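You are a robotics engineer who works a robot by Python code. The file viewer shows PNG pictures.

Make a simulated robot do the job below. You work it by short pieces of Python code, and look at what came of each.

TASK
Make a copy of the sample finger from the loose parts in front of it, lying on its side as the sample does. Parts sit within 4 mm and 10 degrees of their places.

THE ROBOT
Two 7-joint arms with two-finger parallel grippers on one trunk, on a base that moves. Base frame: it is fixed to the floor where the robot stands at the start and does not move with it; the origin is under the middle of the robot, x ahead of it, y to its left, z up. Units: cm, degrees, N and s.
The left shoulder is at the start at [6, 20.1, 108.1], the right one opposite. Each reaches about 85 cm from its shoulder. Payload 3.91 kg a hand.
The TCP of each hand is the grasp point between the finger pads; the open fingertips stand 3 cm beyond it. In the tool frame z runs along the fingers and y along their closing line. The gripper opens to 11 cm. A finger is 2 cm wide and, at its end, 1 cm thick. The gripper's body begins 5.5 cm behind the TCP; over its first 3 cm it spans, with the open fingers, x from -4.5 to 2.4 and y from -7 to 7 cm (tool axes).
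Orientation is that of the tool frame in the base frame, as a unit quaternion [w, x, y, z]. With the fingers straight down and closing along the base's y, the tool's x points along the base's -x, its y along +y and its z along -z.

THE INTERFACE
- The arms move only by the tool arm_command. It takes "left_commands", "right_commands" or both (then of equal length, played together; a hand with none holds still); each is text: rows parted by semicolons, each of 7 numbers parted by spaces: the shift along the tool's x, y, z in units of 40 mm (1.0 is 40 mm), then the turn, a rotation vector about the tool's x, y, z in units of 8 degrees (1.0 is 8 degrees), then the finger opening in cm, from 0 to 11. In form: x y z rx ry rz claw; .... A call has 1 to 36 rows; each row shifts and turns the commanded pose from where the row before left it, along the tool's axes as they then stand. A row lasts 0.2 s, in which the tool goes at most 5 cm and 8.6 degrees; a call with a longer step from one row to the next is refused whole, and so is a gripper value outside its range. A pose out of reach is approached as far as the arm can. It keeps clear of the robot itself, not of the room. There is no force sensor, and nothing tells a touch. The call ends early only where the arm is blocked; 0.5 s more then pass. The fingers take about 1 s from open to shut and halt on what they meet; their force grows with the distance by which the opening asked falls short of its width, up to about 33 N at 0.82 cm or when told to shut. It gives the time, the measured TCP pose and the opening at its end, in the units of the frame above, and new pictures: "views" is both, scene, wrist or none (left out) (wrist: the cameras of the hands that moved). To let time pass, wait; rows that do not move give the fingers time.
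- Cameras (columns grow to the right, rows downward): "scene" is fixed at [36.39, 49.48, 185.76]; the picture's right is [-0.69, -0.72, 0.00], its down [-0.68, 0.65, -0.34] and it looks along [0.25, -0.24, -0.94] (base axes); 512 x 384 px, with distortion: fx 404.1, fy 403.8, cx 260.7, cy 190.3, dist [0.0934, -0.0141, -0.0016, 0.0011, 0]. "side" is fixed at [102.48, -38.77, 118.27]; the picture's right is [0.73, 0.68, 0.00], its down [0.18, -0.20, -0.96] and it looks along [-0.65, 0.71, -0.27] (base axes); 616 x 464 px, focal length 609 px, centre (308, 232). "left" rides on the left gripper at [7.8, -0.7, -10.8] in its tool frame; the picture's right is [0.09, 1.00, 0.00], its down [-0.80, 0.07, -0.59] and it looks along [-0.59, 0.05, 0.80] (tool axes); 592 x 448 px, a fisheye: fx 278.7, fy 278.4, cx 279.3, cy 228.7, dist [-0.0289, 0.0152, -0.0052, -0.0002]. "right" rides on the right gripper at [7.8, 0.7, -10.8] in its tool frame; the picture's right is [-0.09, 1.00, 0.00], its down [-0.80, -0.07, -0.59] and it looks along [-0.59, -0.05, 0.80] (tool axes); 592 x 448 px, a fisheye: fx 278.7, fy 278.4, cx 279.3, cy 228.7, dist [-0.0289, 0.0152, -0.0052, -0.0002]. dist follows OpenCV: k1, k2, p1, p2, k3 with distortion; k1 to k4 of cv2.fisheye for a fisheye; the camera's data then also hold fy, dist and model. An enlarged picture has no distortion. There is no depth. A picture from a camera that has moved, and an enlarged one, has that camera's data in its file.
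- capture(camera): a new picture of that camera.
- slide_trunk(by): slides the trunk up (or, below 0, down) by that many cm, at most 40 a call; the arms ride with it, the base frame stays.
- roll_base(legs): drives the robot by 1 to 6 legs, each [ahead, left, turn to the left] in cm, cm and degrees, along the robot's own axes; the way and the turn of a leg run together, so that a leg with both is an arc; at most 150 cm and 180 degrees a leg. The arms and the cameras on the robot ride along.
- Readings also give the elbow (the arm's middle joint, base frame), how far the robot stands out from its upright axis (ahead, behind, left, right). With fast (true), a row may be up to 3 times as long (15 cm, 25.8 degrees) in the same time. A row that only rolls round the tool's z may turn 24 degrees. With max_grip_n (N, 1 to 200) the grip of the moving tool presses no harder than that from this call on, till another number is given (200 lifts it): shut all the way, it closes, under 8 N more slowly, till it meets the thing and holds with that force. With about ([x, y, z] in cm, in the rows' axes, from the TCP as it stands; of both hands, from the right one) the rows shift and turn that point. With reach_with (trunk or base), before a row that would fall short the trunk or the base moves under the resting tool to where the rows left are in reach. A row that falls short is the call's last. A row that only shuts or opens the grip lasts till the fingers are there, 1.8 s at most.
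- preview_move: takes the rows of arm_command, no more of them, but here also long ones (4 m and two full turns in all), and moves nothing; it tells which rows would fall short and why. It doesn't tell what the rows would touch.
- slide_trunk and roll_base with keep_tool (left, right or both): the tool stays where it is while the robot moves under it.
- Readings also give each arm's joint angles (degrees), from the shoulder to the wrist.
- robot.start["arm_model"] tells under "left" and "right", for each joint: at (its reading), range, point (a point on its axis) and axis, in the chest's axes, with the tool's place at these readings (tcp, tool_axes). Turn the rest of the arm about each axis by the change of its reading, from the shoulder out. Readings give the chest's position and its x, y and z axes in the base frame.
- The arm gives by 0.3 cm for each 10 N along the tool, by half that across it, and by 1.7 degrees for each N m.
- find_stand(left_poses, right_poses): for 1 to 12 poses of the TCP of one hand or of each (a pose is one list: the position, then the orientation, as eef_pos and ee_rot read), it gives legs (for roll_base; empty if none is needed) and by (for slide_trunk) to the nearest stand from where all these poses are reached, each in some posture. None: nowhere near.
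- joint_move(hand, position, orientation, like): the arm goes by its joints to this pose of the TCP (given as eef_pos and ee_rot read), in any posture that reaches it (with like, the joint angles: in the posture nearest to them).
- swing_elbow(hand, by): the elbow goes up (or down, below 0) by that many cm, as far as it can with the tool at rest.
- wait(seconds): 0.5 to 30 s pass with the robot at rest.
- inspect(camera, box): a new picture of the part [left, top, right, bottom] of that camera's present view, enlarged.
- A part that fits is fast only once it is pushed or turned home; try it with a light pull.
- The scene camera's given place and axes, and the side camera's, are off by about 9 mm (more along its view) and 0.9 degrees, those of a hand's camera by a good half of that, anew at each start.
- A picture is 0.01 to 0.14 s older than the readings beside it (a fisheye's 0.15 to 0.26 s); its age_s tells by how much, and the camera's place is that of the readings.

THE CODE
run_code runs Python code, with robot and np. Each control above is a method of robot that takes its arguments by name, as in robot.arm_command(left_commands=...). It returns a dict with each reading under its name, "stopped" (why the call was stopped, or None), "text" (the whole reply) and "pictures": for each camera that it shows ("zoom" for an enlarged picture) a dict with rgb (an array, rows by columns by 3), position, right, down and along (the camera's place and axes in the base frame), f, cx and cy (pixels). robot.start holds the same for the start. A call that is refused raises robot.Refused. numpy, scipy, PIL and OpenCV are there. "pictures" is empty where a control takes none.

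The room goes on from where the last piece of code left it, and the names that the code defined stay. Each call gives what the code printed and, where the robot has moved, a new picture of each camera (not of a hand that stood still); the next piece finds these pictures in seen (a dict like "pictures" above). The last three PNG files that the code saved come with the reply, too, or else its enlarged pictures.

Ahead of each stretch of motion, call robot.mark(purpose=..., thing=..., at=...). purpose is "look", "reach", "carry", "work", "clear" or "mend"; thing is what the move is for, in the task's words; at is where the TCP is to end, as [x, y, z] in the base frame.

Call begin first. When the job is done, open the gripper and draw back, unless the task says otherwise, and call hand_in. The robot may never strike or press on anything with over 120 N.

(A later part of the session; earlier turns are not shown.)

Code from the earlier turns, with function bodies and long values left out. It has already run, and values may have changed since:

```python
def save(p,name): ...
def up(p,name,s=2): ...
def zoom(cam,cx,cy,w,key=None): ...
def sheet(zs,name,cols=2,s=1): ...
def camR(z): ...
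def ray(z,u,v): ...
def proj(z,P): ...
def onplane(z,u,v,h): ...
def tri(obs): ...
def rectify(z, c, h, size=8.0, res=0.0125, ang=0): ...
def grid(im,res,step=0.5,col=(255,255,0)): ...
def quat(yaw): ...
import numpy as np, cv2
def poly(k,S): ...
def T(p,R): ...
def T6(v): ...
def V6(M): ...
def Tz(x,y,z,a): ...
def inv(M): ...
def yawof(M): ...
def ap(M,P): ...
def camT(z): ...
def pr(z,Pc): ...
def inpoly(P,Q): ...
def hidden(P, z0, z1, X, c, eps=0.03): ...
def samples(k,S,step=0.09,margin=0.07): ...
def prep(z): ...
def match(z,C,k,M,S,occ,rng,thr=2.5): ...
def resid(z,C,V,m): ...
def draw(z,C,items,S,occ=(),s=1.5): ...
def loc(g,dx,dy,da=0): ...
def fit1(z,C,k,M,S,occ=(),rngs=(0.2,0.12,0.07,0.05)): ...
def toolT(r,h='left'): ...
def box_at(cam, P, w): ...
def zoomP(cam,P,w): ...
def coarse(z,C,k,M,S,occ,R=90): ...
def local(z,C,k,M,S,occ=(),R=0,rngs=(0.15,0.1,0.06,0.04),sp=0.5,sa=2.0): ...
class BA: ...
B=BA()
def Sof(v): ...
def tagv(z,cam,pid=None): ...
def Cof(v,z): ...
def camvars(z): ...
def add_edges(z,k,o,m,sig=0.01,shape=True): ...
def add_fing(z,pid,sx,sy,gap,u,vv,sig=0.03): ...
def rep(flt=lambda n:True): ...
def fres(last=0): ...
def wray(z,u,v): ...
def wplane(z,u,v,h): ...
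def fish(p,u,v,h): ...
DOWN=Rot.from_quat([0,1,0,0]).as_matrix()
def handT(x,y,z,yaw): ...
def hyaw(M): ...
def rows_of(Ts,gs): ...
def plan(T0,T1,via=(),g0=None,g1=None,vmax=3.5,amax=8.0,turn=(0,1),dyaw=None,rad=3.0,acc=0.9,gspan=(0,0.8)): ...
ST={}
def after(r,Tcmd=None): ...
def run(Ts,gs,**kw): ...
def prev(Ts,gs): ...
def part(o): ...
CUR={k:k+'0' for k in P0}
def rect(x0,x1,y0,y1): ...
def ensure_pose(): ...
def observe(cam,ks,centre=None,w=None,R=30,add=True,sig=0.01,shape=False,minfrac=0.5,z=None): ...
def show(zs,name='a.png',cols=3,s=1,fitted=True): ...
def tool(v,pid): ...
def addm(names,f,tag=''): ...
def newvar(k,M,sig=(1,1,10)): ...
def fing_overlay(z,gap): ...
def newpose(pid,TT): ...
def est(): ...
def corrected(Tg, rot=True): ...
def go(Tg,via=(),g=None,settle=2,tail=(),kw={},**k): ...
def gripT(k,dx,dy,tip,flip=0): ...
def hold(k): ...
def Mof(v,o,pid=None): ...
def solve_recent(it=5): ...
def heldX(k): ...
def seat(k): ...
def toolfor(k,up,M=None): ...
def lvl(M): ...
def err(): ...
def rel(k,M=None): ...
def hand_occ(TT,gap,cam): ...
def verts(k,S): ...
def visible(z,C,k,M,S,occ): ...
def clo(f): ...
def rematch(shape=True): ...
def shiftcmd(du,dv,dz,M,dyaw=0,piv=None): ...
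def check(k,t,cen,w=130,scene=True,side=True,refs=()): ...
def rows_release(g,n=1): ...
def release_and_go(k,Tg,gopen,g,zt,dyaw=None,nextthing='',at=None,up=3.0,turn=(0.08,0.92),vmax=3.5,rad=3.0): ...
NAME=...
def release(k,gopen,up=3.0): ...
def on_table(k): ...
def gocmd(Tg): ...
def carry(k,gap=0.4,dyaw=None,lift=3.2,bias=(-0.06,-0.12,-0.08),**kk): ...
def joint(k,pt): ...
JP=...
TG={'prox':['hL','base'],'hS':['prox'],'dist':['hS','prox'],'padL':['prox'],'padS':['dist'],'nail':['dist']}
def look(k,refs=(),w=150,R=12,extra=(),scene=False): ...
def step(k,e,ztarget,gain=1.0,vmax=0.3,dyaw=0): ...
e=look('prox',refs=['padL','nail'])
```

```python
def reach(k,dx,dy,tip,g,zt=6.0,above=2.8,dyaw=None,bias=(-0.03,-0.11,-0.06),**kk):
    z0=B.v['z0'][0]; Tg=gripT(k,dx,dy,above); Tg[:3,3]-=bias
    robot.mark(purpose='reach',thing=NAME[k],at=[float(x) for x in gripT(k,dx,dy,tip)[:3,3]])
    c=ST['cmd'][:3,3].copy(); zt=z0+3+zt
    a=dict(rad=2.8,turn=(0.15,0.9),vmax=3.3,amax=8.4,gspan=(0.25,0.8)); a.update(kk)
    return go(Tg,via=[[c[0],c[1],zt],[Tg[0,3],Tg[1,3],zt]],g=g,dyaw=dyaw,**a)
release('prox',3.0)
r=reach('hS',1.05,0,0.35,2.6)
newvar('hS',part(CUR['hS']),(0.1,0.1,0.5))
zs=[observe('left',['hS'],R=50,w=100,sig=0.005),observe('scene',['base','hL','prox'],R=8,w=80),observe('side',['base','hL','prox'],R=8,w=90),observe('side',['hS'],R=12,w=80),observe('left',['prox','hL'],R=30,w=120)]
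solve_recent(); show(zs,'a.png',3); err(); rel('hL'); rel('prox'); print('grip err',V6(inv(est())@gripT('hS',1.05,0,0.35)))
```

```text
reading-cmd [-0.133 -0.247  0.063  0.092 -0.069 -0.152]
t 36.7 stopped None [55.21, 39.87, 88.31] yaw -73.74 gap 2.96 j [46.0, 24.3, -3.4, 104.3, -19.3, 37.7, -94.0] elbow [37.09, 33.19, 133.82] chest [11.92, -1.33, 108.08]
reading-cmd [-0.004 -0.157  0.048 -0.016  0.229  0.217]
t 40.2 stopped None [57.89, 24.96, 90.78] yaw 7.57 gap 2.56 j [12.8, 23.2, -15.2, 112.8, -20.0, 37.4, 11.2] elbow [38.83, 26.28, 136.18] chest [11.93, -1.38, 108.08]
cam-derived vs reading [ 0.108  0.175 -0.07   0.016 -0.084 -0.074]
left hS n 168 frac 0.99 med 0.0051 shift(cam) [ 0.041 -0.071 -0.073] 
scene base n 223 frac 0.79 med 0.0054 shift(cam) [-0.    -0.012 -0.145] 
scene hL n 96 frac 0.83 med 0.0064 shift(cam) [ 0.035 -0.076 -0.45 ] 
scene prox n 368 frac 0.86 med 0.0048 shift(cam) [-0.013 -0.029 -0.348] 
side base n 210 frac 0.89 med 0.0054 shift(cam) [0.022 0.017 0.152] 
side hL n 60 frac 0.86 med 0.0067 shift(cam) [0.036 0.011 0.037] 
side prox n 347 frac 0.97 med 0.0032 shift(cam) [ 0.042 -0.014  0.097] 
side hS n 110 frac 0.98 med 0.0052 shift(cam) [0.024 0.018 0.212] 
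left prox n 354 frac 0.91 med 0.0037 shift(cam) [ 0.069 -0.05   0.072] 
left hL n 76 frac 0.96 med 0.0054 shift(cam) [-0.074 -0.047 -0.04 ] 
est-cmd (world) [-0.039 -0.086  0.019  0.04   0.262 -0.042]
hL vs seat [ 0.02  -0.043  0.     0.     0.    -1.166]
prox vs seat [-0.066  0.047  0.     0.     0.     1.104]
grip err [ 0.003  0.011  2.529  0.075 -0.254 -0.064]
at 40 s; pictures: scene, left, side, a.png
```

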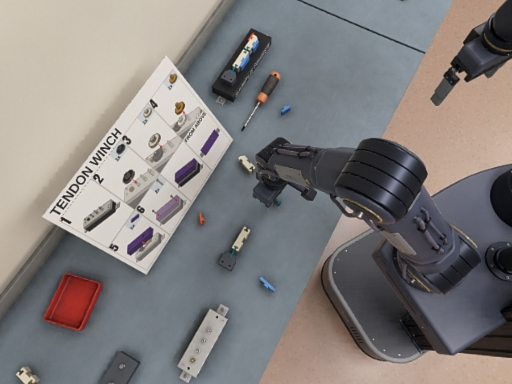

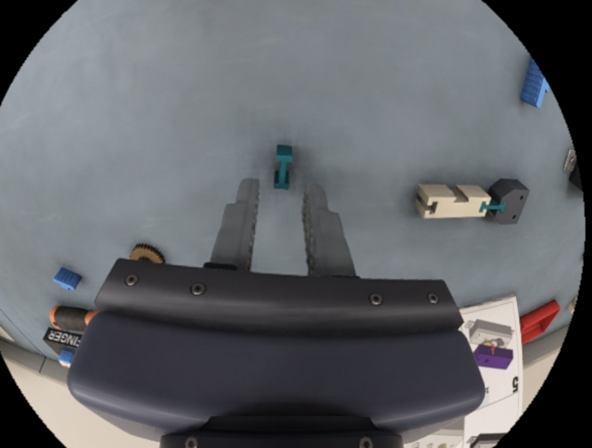

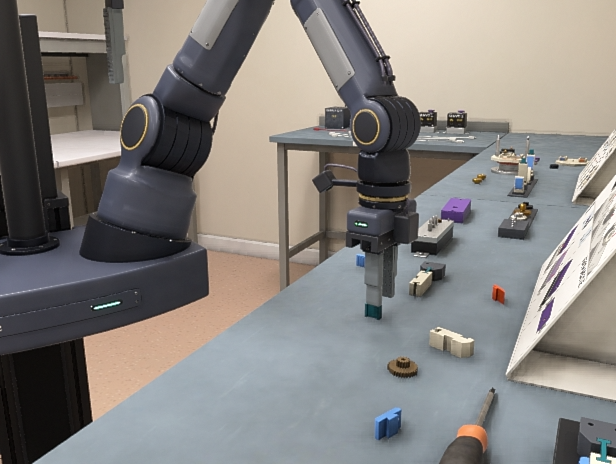

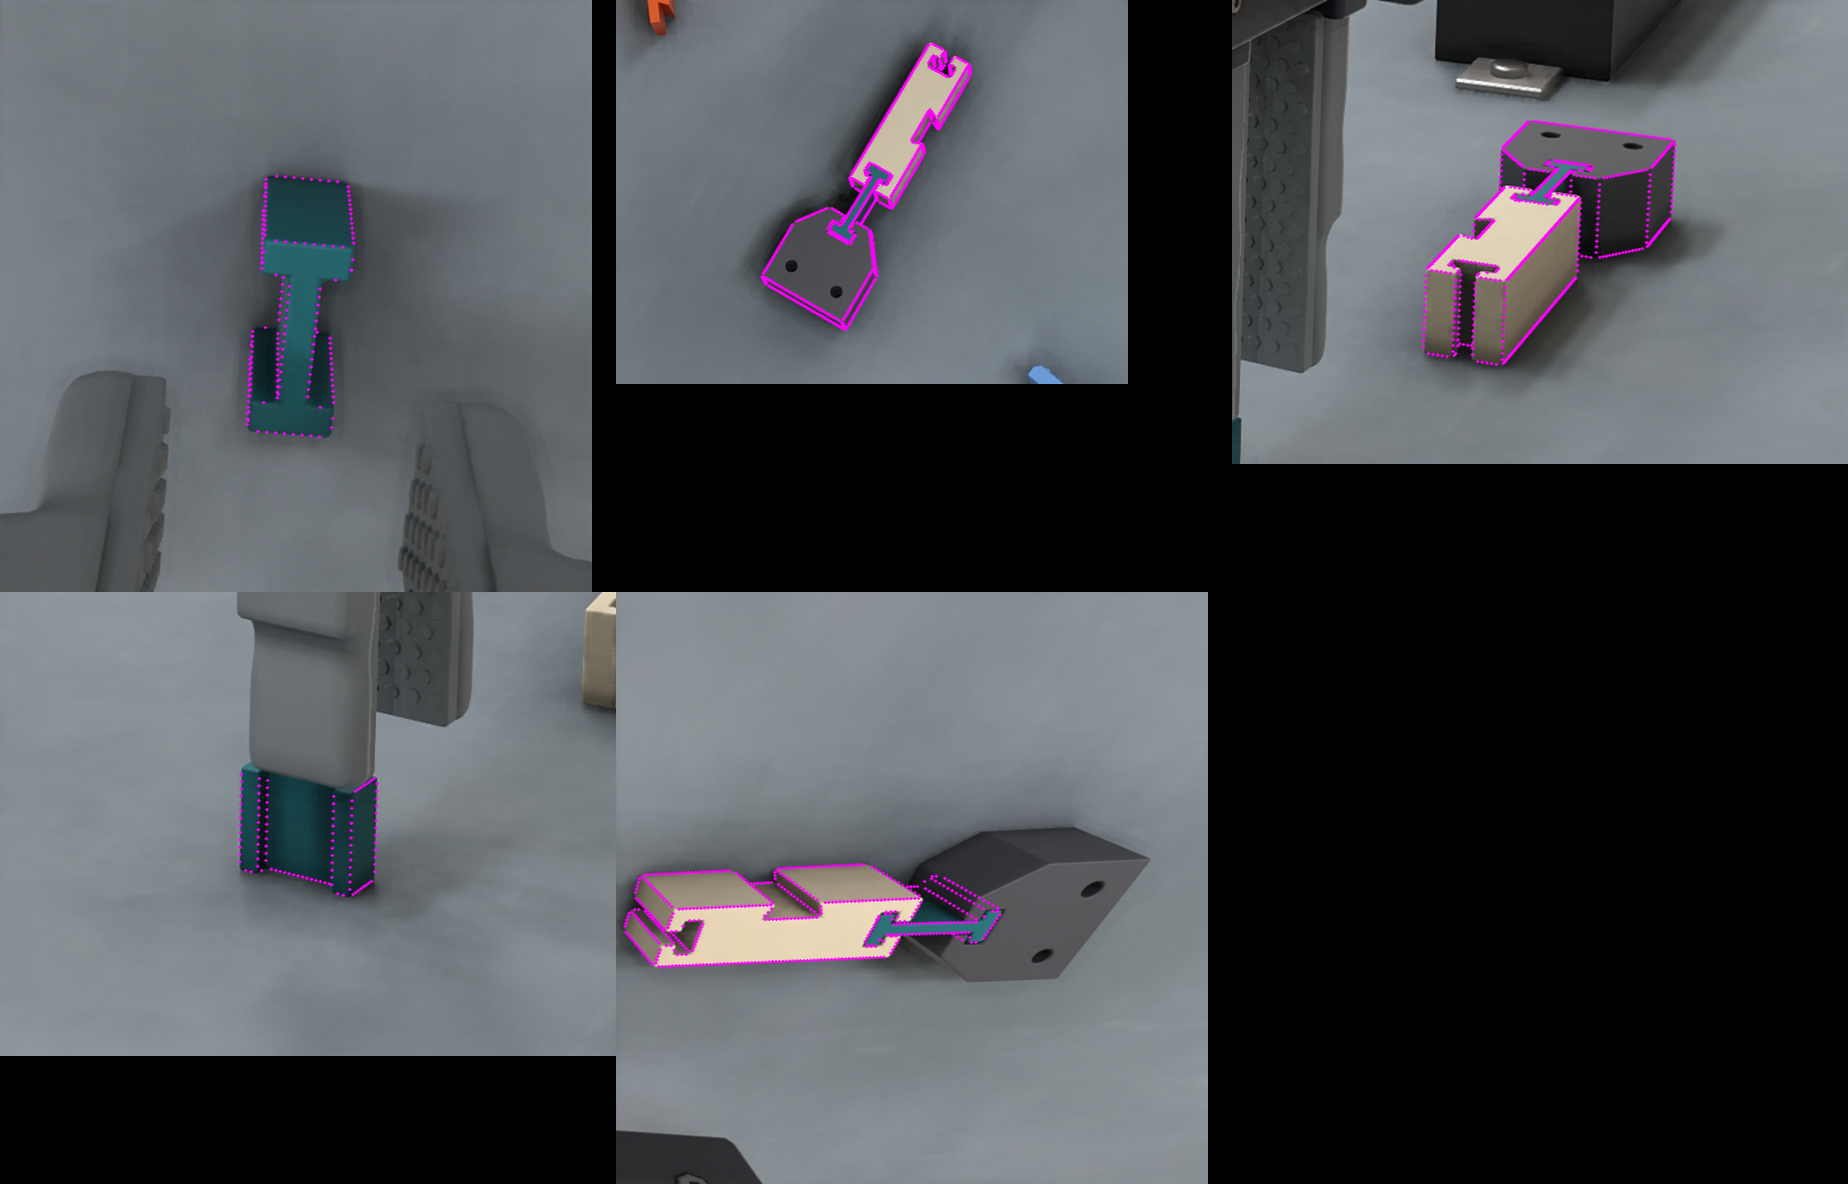

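```python
B.solve(free=lambda n:n!='shape',it=3); rep(lambda n:n in('left','z0','scale','mnt','scene','side','fing'))
r=go(gocmd(gripT('hS',1.05,0,0.42)),g=2.0,vmax=1.2,acc=0.6,tail=[None,0.0],settle=2,kw=dict(max_grip_n=10))
hold('hS'); on_table('hS')
zs=[observe('left',['hS'],R=40,w=90,sig=0.005),observe('side',['hS'],R=12,w=80)]; observe('left',['prox'],R=30,w=120)
solve_recent(); show(zs,'a.png',2); err(); print('held',V6(heldX('hS')@T(np.array([1.05,0,0]),DOWN)),'world',V6(part(CUR['hS'])))
```

```text
scene [-0.704  1.182 -0.694 -0.075  0.15   0.395] +- [0.081 0.075 0.151 0.035 0.048 0.073]
side [ 0.519 -0.339 -0.104  0.13   0.178  0.55 ] +- [0.127 0.088 0.141 0.008 0.074 0.022]
left [ 0.03  -0.066 -0.447 -0.185  0.132 -0.401] +- [0.016 0.029 0.041 0.044 0.057 0.065]
z0 [84.925] +- [0.092]
scale [1.003] +- [0.001]
fing [0.968 0.085 2.989] +- [0.011 0.007 0.041]
mnt [ 0.016 -0.128  0.041] +- [0.03  0.028 0.081]
reading-cmd [ 0.18  -0.119 -0.06   0.229  0.016 -0.257]
t 43.2 stopped None [57.69, 24.98, 88.42] yaw 8.15 gap 0.9 j [14.0, 26.7, -15.6, 113.2, -19.8, 32.9, 11.5] elbow [40.39, 26.08, 135.36] chest [11.93, -1.37, 108.08]
cam-derived vs reading [-0.208  0.141 -0.071 -0.074 -0.033 -0.055]
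left hS n 122 frac 0.99 med 0.0049 shift(cam) [-0.11   0.102 -0.237] 
side hS n 54 frac 0.96 med 0.0054 shift(cam) [-0.093 -0.007  0.013] 
left prox n 377 frac 0.93 med 0.0034 shift(cam) [0.081 0.111 0.019] 
est-cmd (world) [-0.001 -0.115 -0.057 -0.059  0.011  0.367]
held [ 0.1   -0.015  3.339 -0.395 -0.03  -2.891] world [56.723 24.772 84.963  0.34   0.015 11.148]
at 43 s; pictures: scene, left, side, a.png
```

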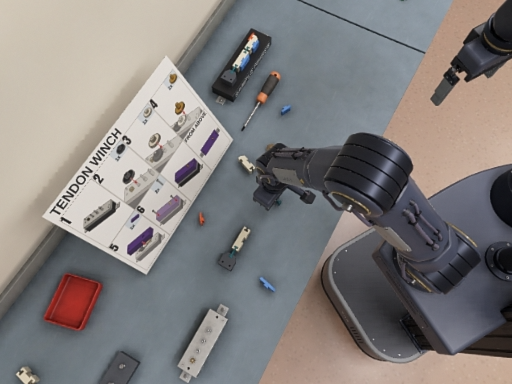

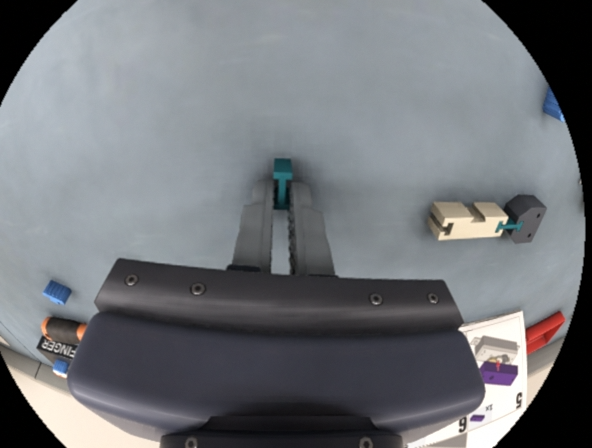

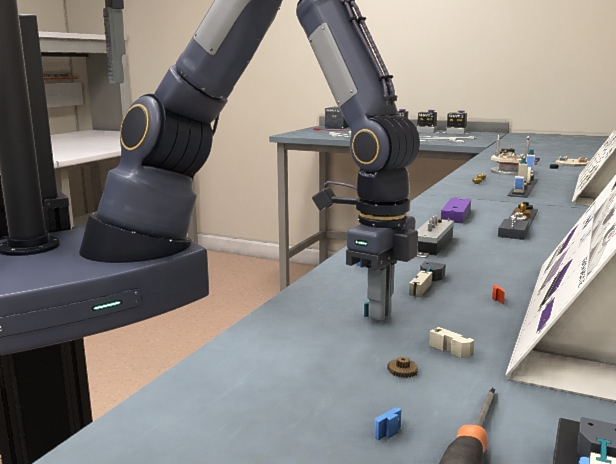

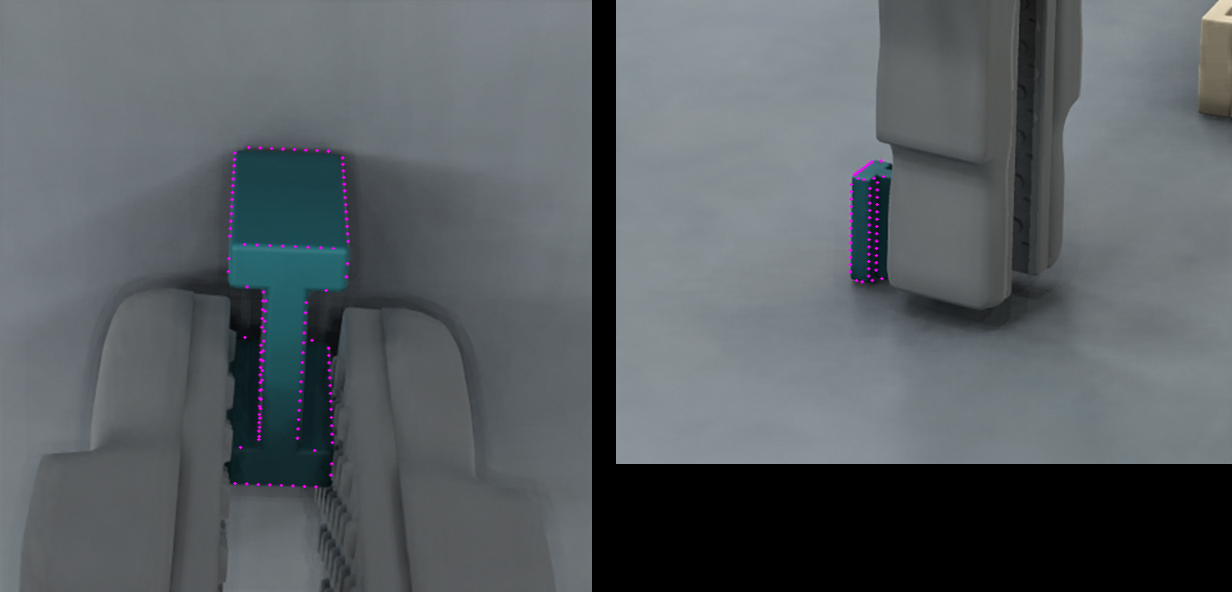

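```python
r=carry('hS',gap=0.27,bias=(-0.01,-0.11,-0.05),lift=2.4,rad=2.0)
e=look('hS',refs=['padL','nail','base'],R=25,w=130,scene=True)
```

```text
reading-cmd [-0.136 -0.191  0.069  0.09  -0.071 -0.054]
t 46.5 stopped None [56.95, 33.93, 90.48] yaw -76.60 gap 0.9 j [38.6, 21.5, -0.4, 107.8, -24.1, 40.3, -83.7] elbow [36.84, 31.24, 134.84] chest [11.92, -1.34, 108.08]
cam-derived vs reading [-0.119  0.202 -0.009 -0.13   0.008 -0.021]
left hS n 123 frac 1.00 med 0.0053 shift(cam) [-0.006  0.008  0.012] 
left prox n 185 frac 0.98 med 0.0030 shift(cam) [-0.005  0.071  0.05 ] 
side hS hidden
side prox n 194 frac 0.96 med 0.0037 shift(cam) [ 0.007 -0.012  0.016] 
scene hS n 75 frac 0.85 med 0.0044 shift(cam) [-0.048  0.077  0.024] 
scene prox n 198 frac 0.93 med 0.0028 shift(cam) [ 0.004 -0.036 -0.392] 
left padL n 196 frac 0.88 med 0.0124 shift(cam) [ 0.004 -0.009  0.197] 
left nail n 168 frac 0.94 med 0.0018 shift(cam) [-0.006  0.049  0.166] 
left base n 151 frac 0.84 med 0.0070 shift(cam) [ 0.053 -0.034  0.264] 
left hS n 79 frac 1.00 med 0.0044 shift(cam) [ 0.003  0.02  -0.055] 
left prox n 115 frac 1.00 med 0.0018 shift(cam) [-0.004  0.029 -0.11 ] 
est-cmd (world) [-0.096 -0.149 -0.015  0.122 -0.052  0.152]
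hS vs seat [ 0.026 -0.071  2.276  0.3   -0.317  0.109]
joint offset (u,v,z) [ 0.026 -0.073  2.271]
at 47 s; pictures: scene, left, side, a.png
```

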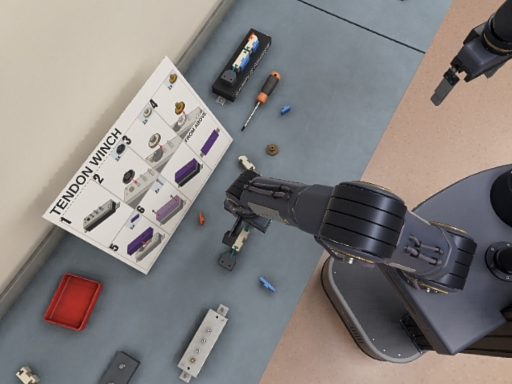

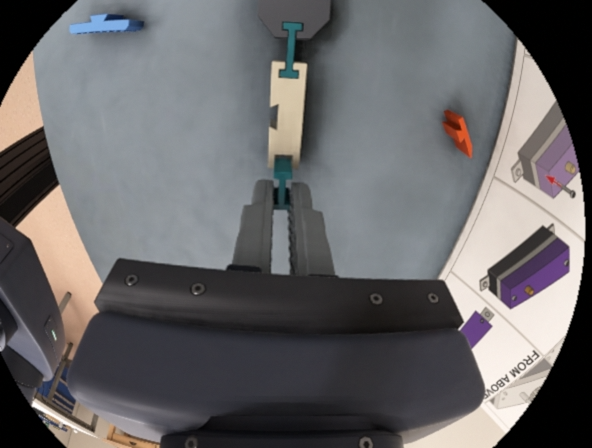

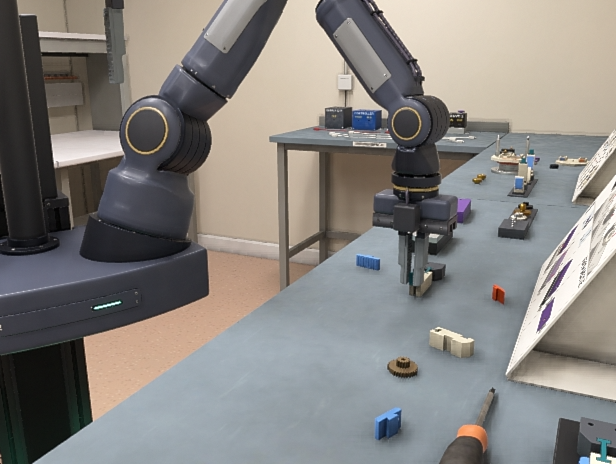

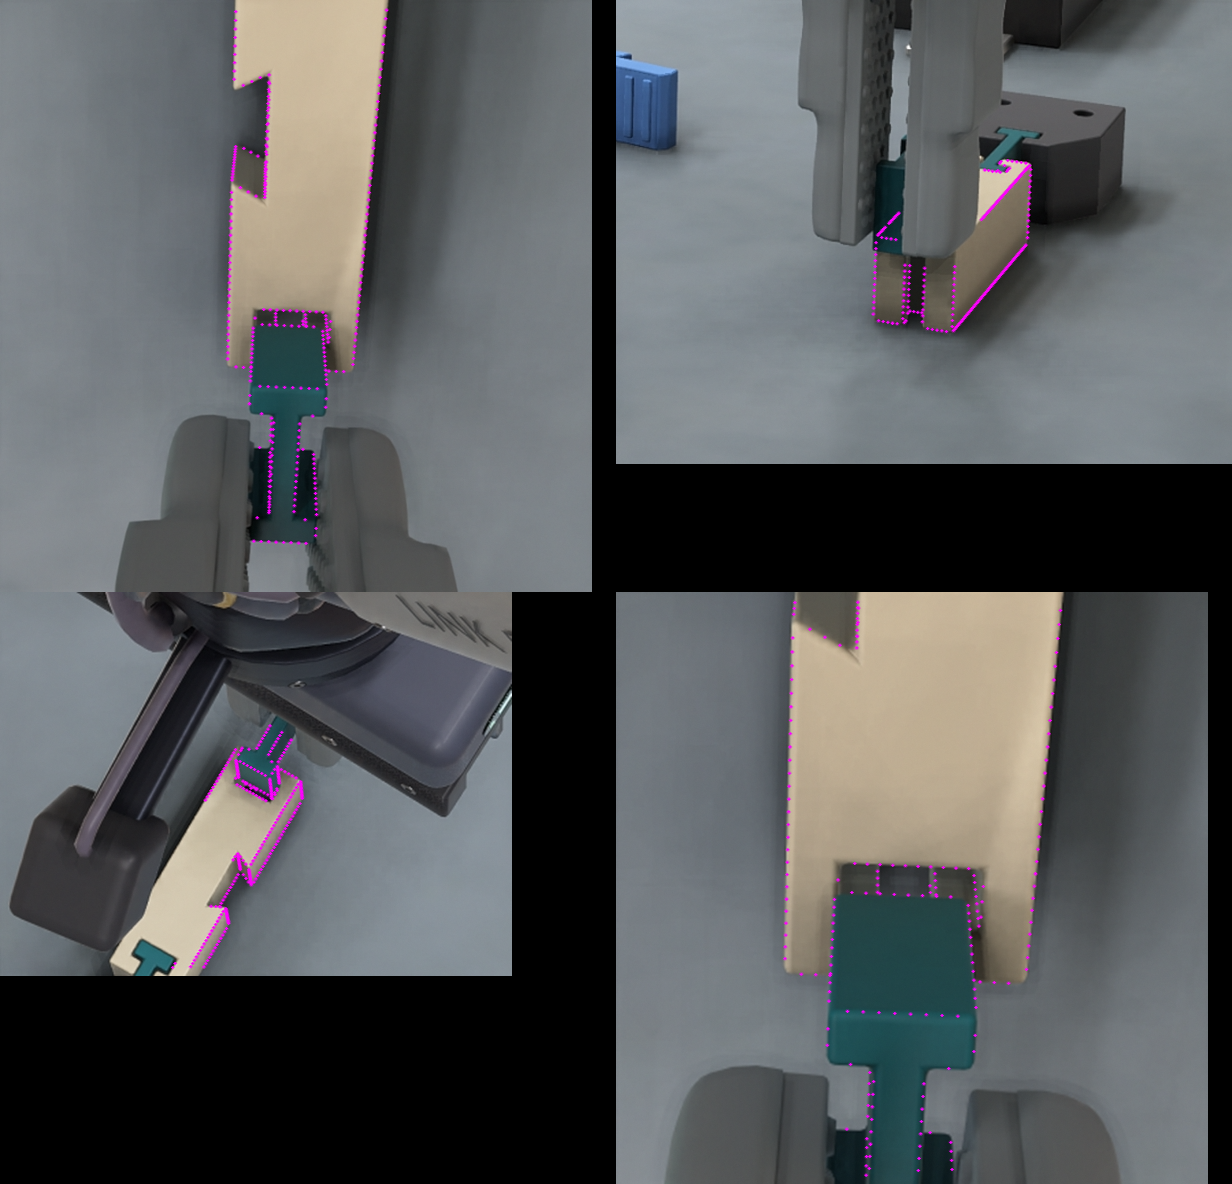

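```python
r=step('hS',e,1.95+0.08,0.85)
e=look('hS',refs=['nail'],w=130,scene=True)
```

```text
reading-cmd [ 0.013 -0.035  0.008 -0.    -0.    -0.054]
t 47.4 stopped None [57.12, 34.15, 90.3] yaw -76.60 gap 0.9 j [38.7, 22.0, -0.5, 107.6, -24.2, 40.0, -83.7] elbow [37.1, 31.41, 134.69] chest [11.92, -1.35, 108.08]
cam-derived vs reading [-0.128  0.172  0.03  -0.026  0.002 -0.089]
left hS n 122 frac 0.99 med 0.0057 shift(cam) [-0.002  0.004 -0.052] 
left prox n 139 frac 0.94 med 0.0027 shift(cam) [ 0.128  0.068 -0.051] 
side hS hidden
side prox n 176 frac 0.95 med 0.0037 shift(cam) [ 0.021 -0.007  0.067] 
scene hS n 72 frac 0.87 med 0.0052 shift(cam) [0.034 0.066 0.038] 
scene prox n 210 frac 0.95 med 0.0026 shift(cam) [-0.003 -0.024 -0.255] 
left nail n 172 frac 0.97 med 0.0019 shift(cam) [0.102 0.041 0.041] 
left hS n 88 frac 0.99 med 0.0047 shift(cam) [ 0.005  0.039 -0.195] 
left prox n 91 frac 1.00 med 0.0013 shift(cam) [-0.003  0.029 -0.123] 
est-cmd (world) [-0.088 -0.08  -0.083  0.033 -0.09   0.184]
hS vs seat [-0.059  0.016  1.967  0.284 -0.276  0.074]
joint offset (u,v,z) [-0.059  0.014  1.962]
at 47 s; pictures: scene, side, a.png
```

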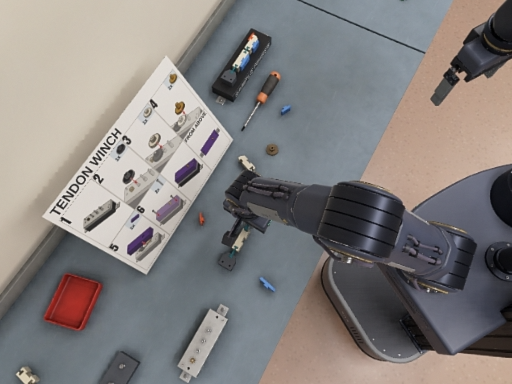

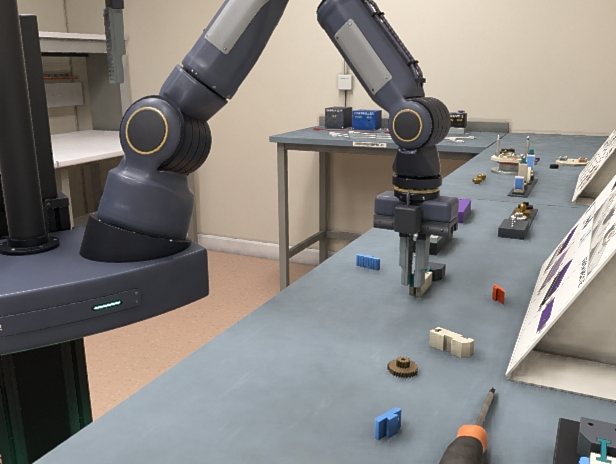

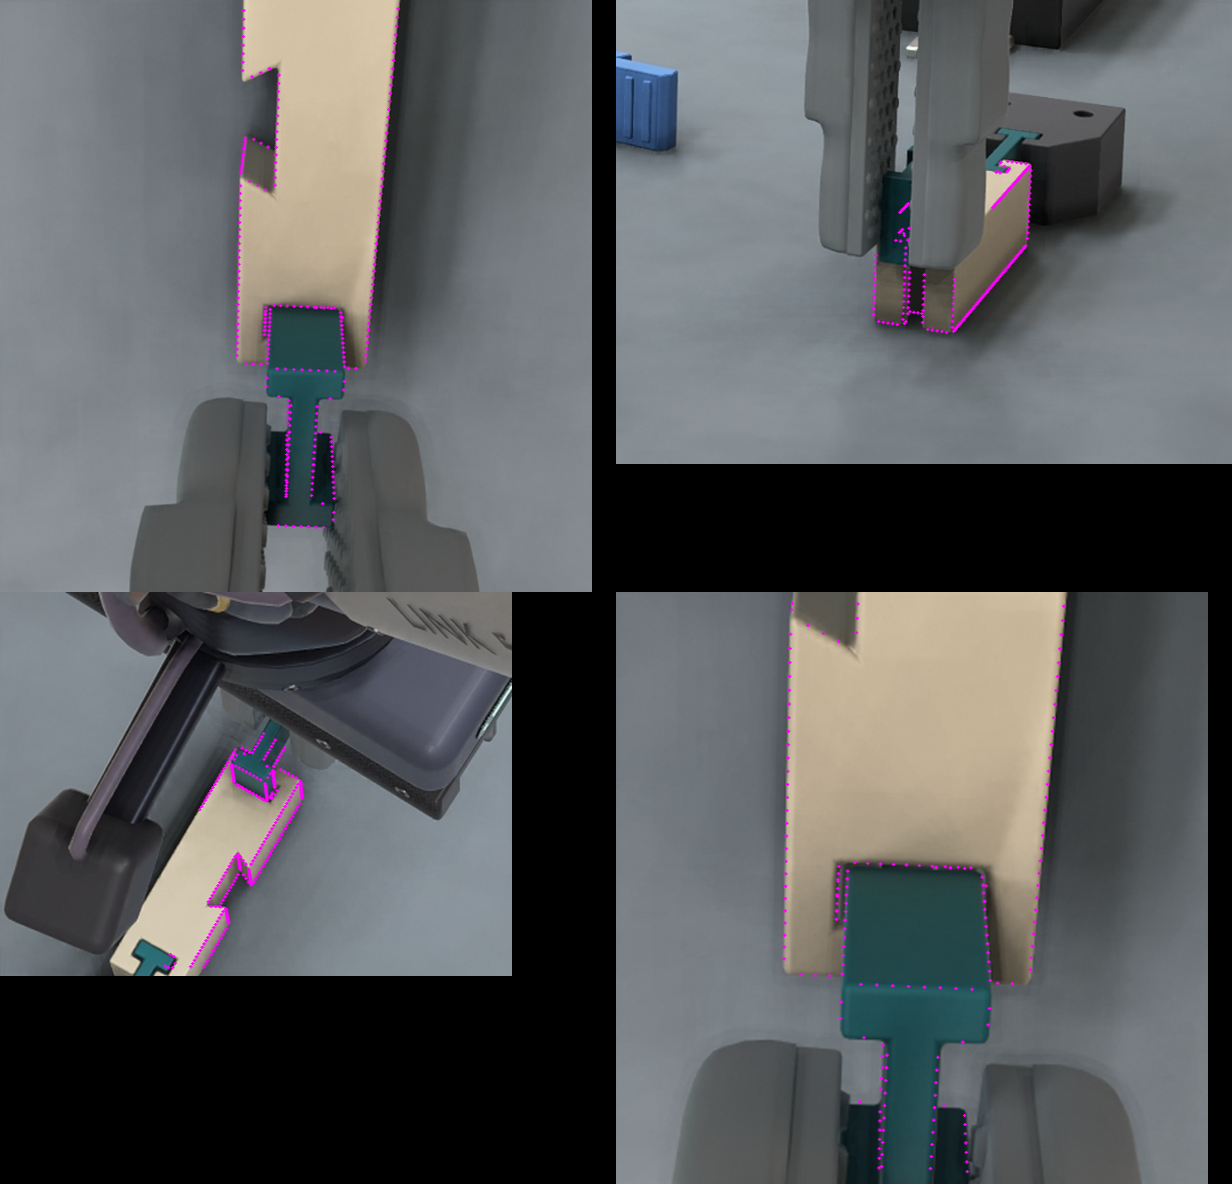

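```python
r=step('hS',e,1.40,0.85,vmax=0.25)
newvar('prox',part(CUR['prox']),(0.08,0.08,1.5))
e=look('hS',refs=['nail'],w=130,scene=True)
```

```text
reading-cmd [-0.104 -0.096 -0.144 -0.    -0.    -0.054]
t 48.5 stopped None [57.09, 33.97, 89.89] yaw -76.60 gap 0.9 j [38.6, 22.7, -0.6, 107.7, -24.5, 39.2, -83.3] elbow [37.48, 31.81, 134.47] chest [11.92, -1.35, 108.08]
cam-derived vs reading [-0.06   0.113  0.062  0.031  0.082 -0.095]
left hS n 106 frac 0.94 med 0.0040 shift(cam) [-0.005  0.004 -0.059] 
left prox n 141 frac 0.97 med 0.0020 shift(cam) [-0.066  0.118 -0.072] 
side hS hidden
side prox n 164 frac 0.95 med 0.0027 shift(cam) [-0.008  0.011  0.01 ] 
scene hS n 63 frac 0.77 med 0.0041 shift(cam) [-0.05  -0.019 -0.014] 
scene prox n 196 frac 0.96 med 0.0025 shift(cam) [ 0.027 -0.075 -0.184] 
left nail n 170 frac 0.96 med 0.0019 shift(cam) [-0.067  0.032 -0.016] 
left hS n 81 frac 1.00 med 0.0041 shift(cam) [-0.     0.019 -0.098] 
left prox n 89 frac 1.00 med 0.0014 shift(cam) [-0.001  0.01  -0.06 ] 
est-cmd (world) [-0.021 -0.15  -0.05   0.095 -0.271  0.248]
hS vs seat [ 0.017  0.03   1.437  0.487 -0.342 -0.23 ]
joint offset (u,v,z) [0.017 0.034 1.432]
at 49 s; pictures: scene, left, side, a.png
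```

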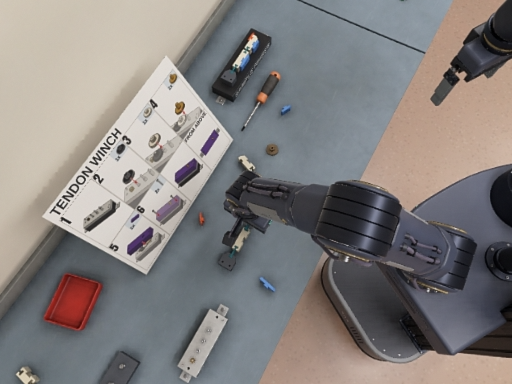

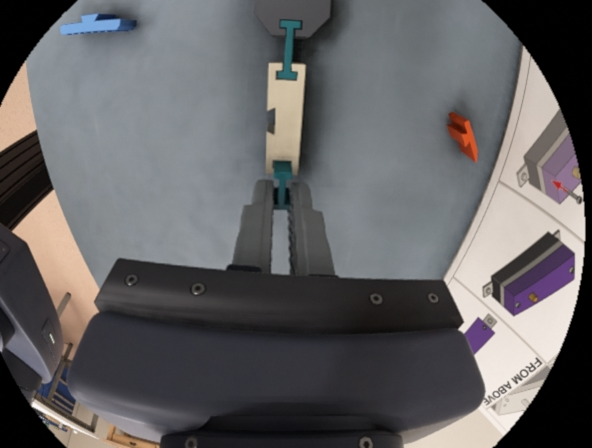

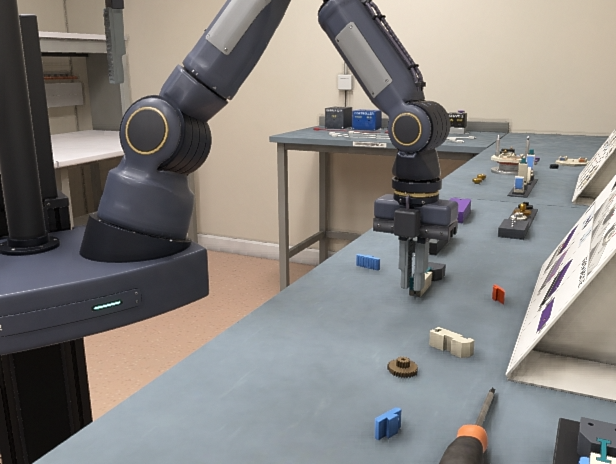

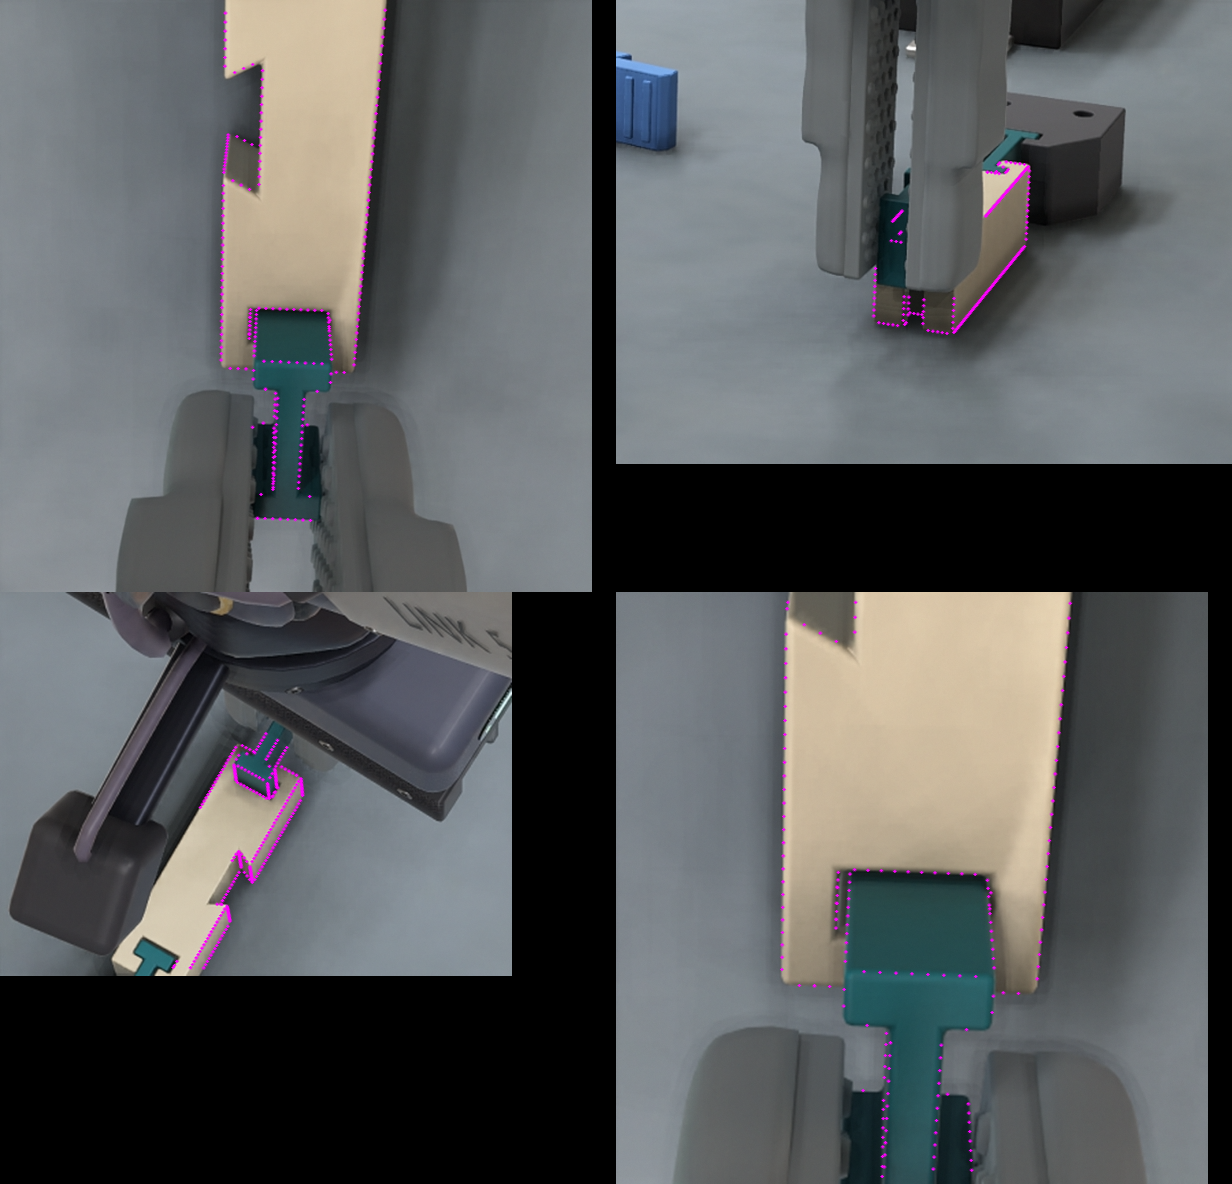

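```python
r=go(shiftcmd(-0.01,-0.02,-1.47,seat('hS')),vmax=0.5,acc=0.4)
newvar('prox',part(CUR['prox']),(0.1,0.1,2))
e=look('hS',refs=['nail'],w=130,scene=True)
```

```text
reading-cmd [-0.133 -0.122 -0.174  0.09  -0.071 -0.144]
t 49.8 stopped None [57.05, 33.94, 88.45] yaw -76.51 gap 0.9 j [38.8, 24.8, -1.2, 107.8, -25.2, 37.0, -82.7] elbow [38.37, 31.67, 134.15] chest [11.9, -1.37, 108.08]
cam-derived vs reading [-0.222  0.088  0.093  0.014  0.155  0.016]
left hS n 82 frac 0.89 med 0.0044 shift(cam) [-0.022  0.028 -0.471] 
left prox n 161 frac 0.99 med 0.0021 shift(cam) [-0.115  0.183  0.017] 
side hS hidden
side prox n 93 frac 0.96 med 0.0022 shift(cam) [-0.006 -0.008  0.013] 
scene hS n 43 frac 0.83 med 0.0091 shift(cam) [-0.076 -0.074  0.021] 
scene prox n 189 frac 0.90 med 0.0023 shift(cam) [ 0.032 -0.064 -0.351] 
left nail n 170 frac 0.96 med 0.0023 shift(cam) [-0.115  0.152  0.077] 
left hS n 75 frac 0.86 med 0.0050 shift(cam) [-0.011  0.043 -0.452] 
left prox n 109 frac 1.00 med 0.0018 shift(cam) [-0.004  0.016 -0.068] 
est-cmd (world) [ 0.    -0.23  -0.03   0.025 -0.219  0.482]
hS vs seat [ 0.039  0.011 -0.015  0.581 -0.736 -0.006]
joint offset (u,v,z) [ 0.039  0.011 -0.027]
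at 50 s; pictures: scene, left, side, a.png
```

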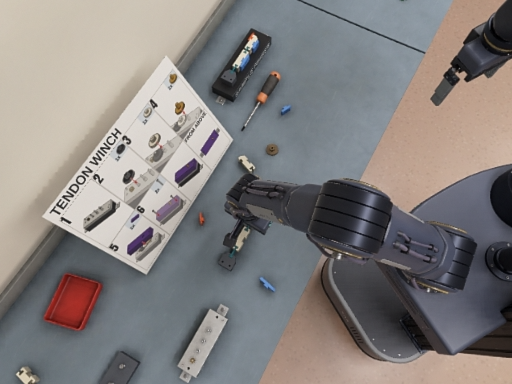

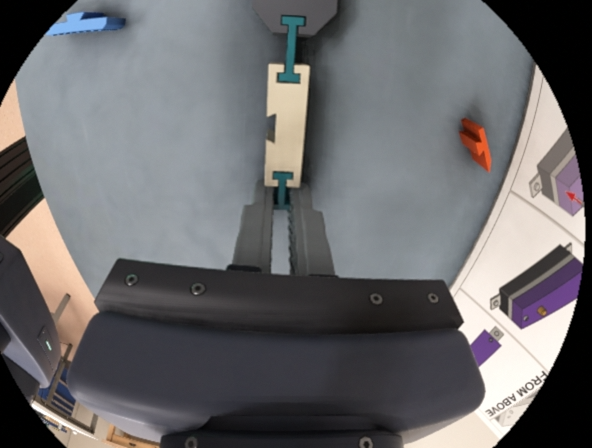

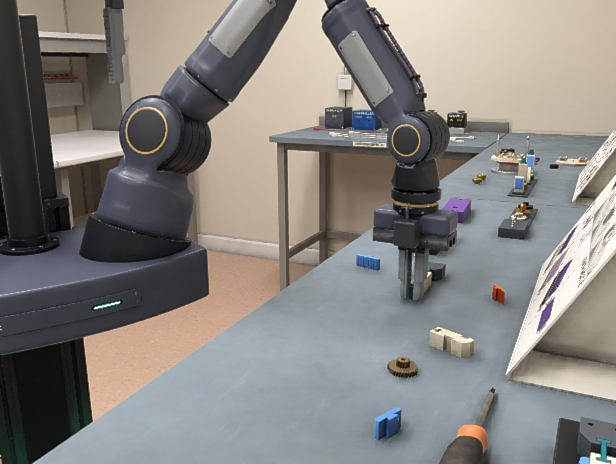

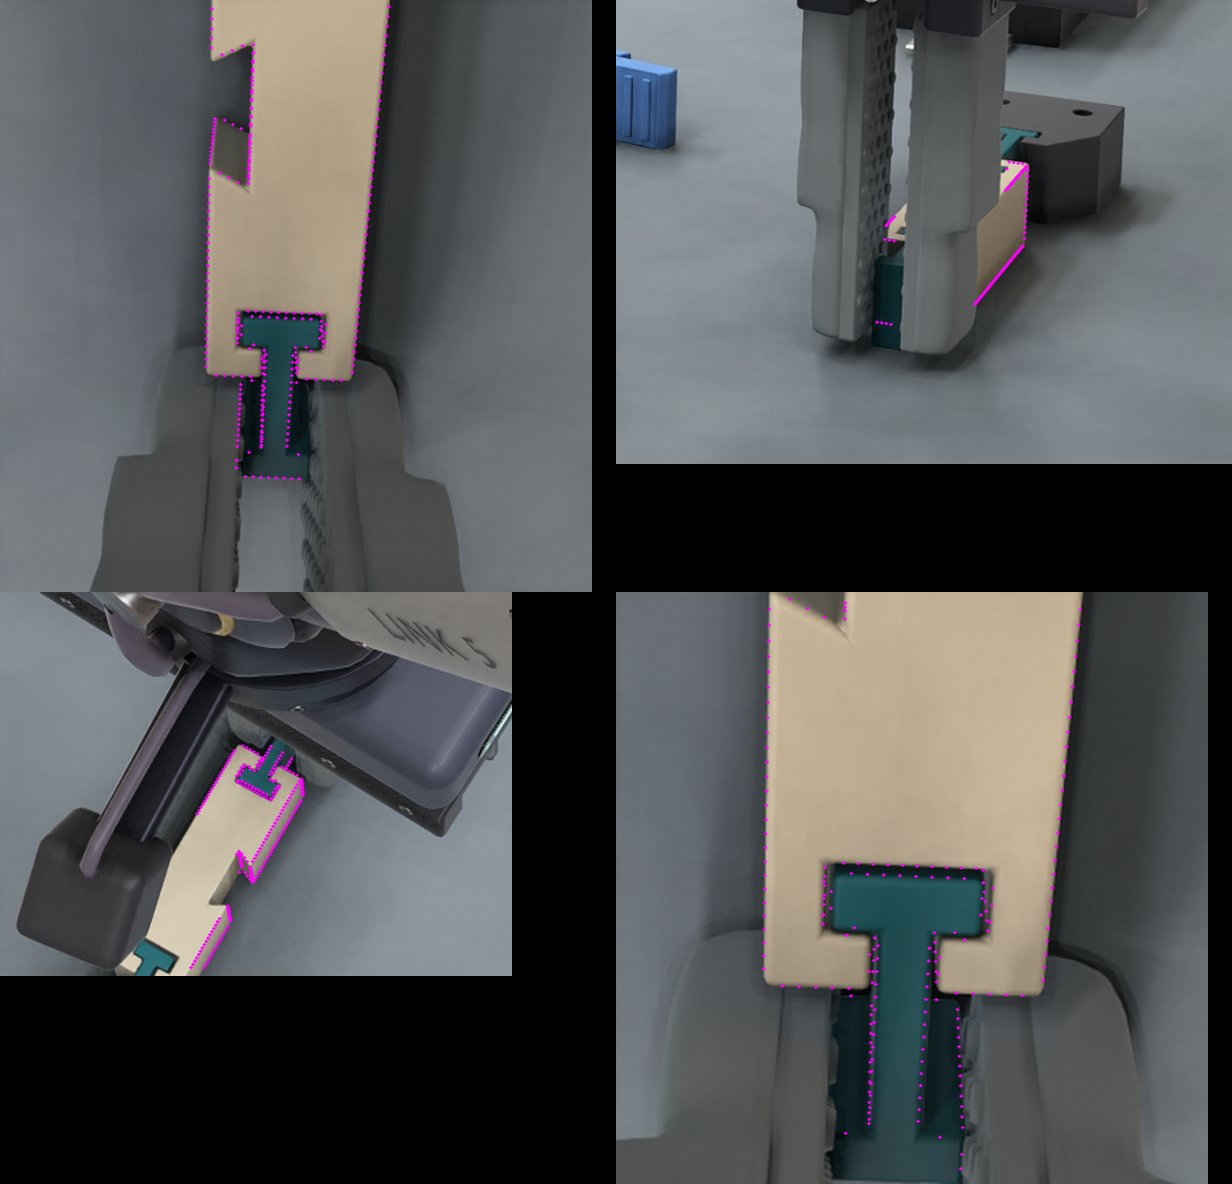

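```python
release('hS',2.0)
r=reach('dist',-1.3,0,0.4,3.6)
newvar('dist',part(CUR['dist']),(0.1,0.1,0.5)); newvar('hL',part(CUR['hL']),(0.1,0.1,2)); newvar('base',part(CUR['base']),(0.1,0.1,2))
zs=[observe('left',['dist'],R=50,w=130,sig=0.005),observe('scene',['base','hL','prox','hS'],R=8,w=90),observe('side',['base','hL','prox','hS'],R=8,w=100),observe('side',['dist'],R=12,w=80),observe('left',['prox','hS'],R=30,w=120)]
solve_recent(); show(zs,'a.png',3); err(); rel('hL'); rel('prox'); rel('hS'); print('grip err',V6(inv(est())@gripT('dist',-1.3,0,0.4)))
```

```text
reading-cmd [-0.092 -0.163 -0.054  0.251 -0.052 -0.054]
t 50.6 stopped None [57.0, 33.97, 88.33] yaw -76.60 gap 2.0 j [38.8, 24.9, -1.2, 107.7, -25.2, 37.0, -82.8] elbow [38.62, 31.94, 133.84] chest [11.92, -1.34, 108.08]
reading-cmd [ 0.025 -0.055 -0.085  0.005  0.114 -0.009]
t 54.3 stopped None [68.52, 23.25, 90.87] yaw -4.93 gap 3.57 j [14.1, 36.0, -9.3, 89.7, -17.7, 48.5, -0.3] elbow [45.25, 24.83, 131.94] chest [11.96, -1.38, 108.08]
cam-derived vs reading [-0.089  0.08   0.098 -0.061 -0.119 -0.198]
left dist n 349 frac 0.98 med 0.0040 shift(cam) [ 0.049 -0.053  0.02 ] 
scene base n 217 frac 0.78 med 0.0048 shift(cam) [-0.022  0.088  0.287] 
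scene hL n 96 frac 0.71 med 0.0060 shift(cam) [ 0.076 -0.105  0.095] 
scene prox n 329 frac 0.88 med 0.0037 shift(cam) [-0.011  0.002 -0.187] 
scene hS n 84 frac 0.53 med 0.0140 shift(cam) [-0.    -0.047 -1.524] 
side base hidden
side hL hidden
side prox n 91 frac 0.92 med 0.0035 shift(cam) [ 0.096 -0.006  0.349] 
side hS n 84 frac 1.00 med 0.0064 shift(cam) [0.055 0.016 0.333] 
side dist n 270 frac 0.99 med 0.0037 shift(cam) [0.085 0.048 0.36 ] 
left prox n 277 frac 0.93 med 0.0036 shift(cam) [-0.062  0.073 -0.044] 
left hS n 83 frac 0.86 med 0.0060 shift(cam) [-0.175  0.244 -0.21 ] 
est-cmd (world) [ 0.038 -0.122  0.001 -0.024 -0.095  0.266]
hL vs seat [ 0.117 -0.046  0.     0.     0.     0.296]
prox vs seat [-0.039 -0.058  0.     0.     0.    -0.207]
hS vs seat [-0.011  0.002  0.     0.     0.     0.287]
grip err [ 0.092  0.032  2.461 -0.016  0.096  0.124]
at 54 s; pictures: scene, left, side, a.png
```

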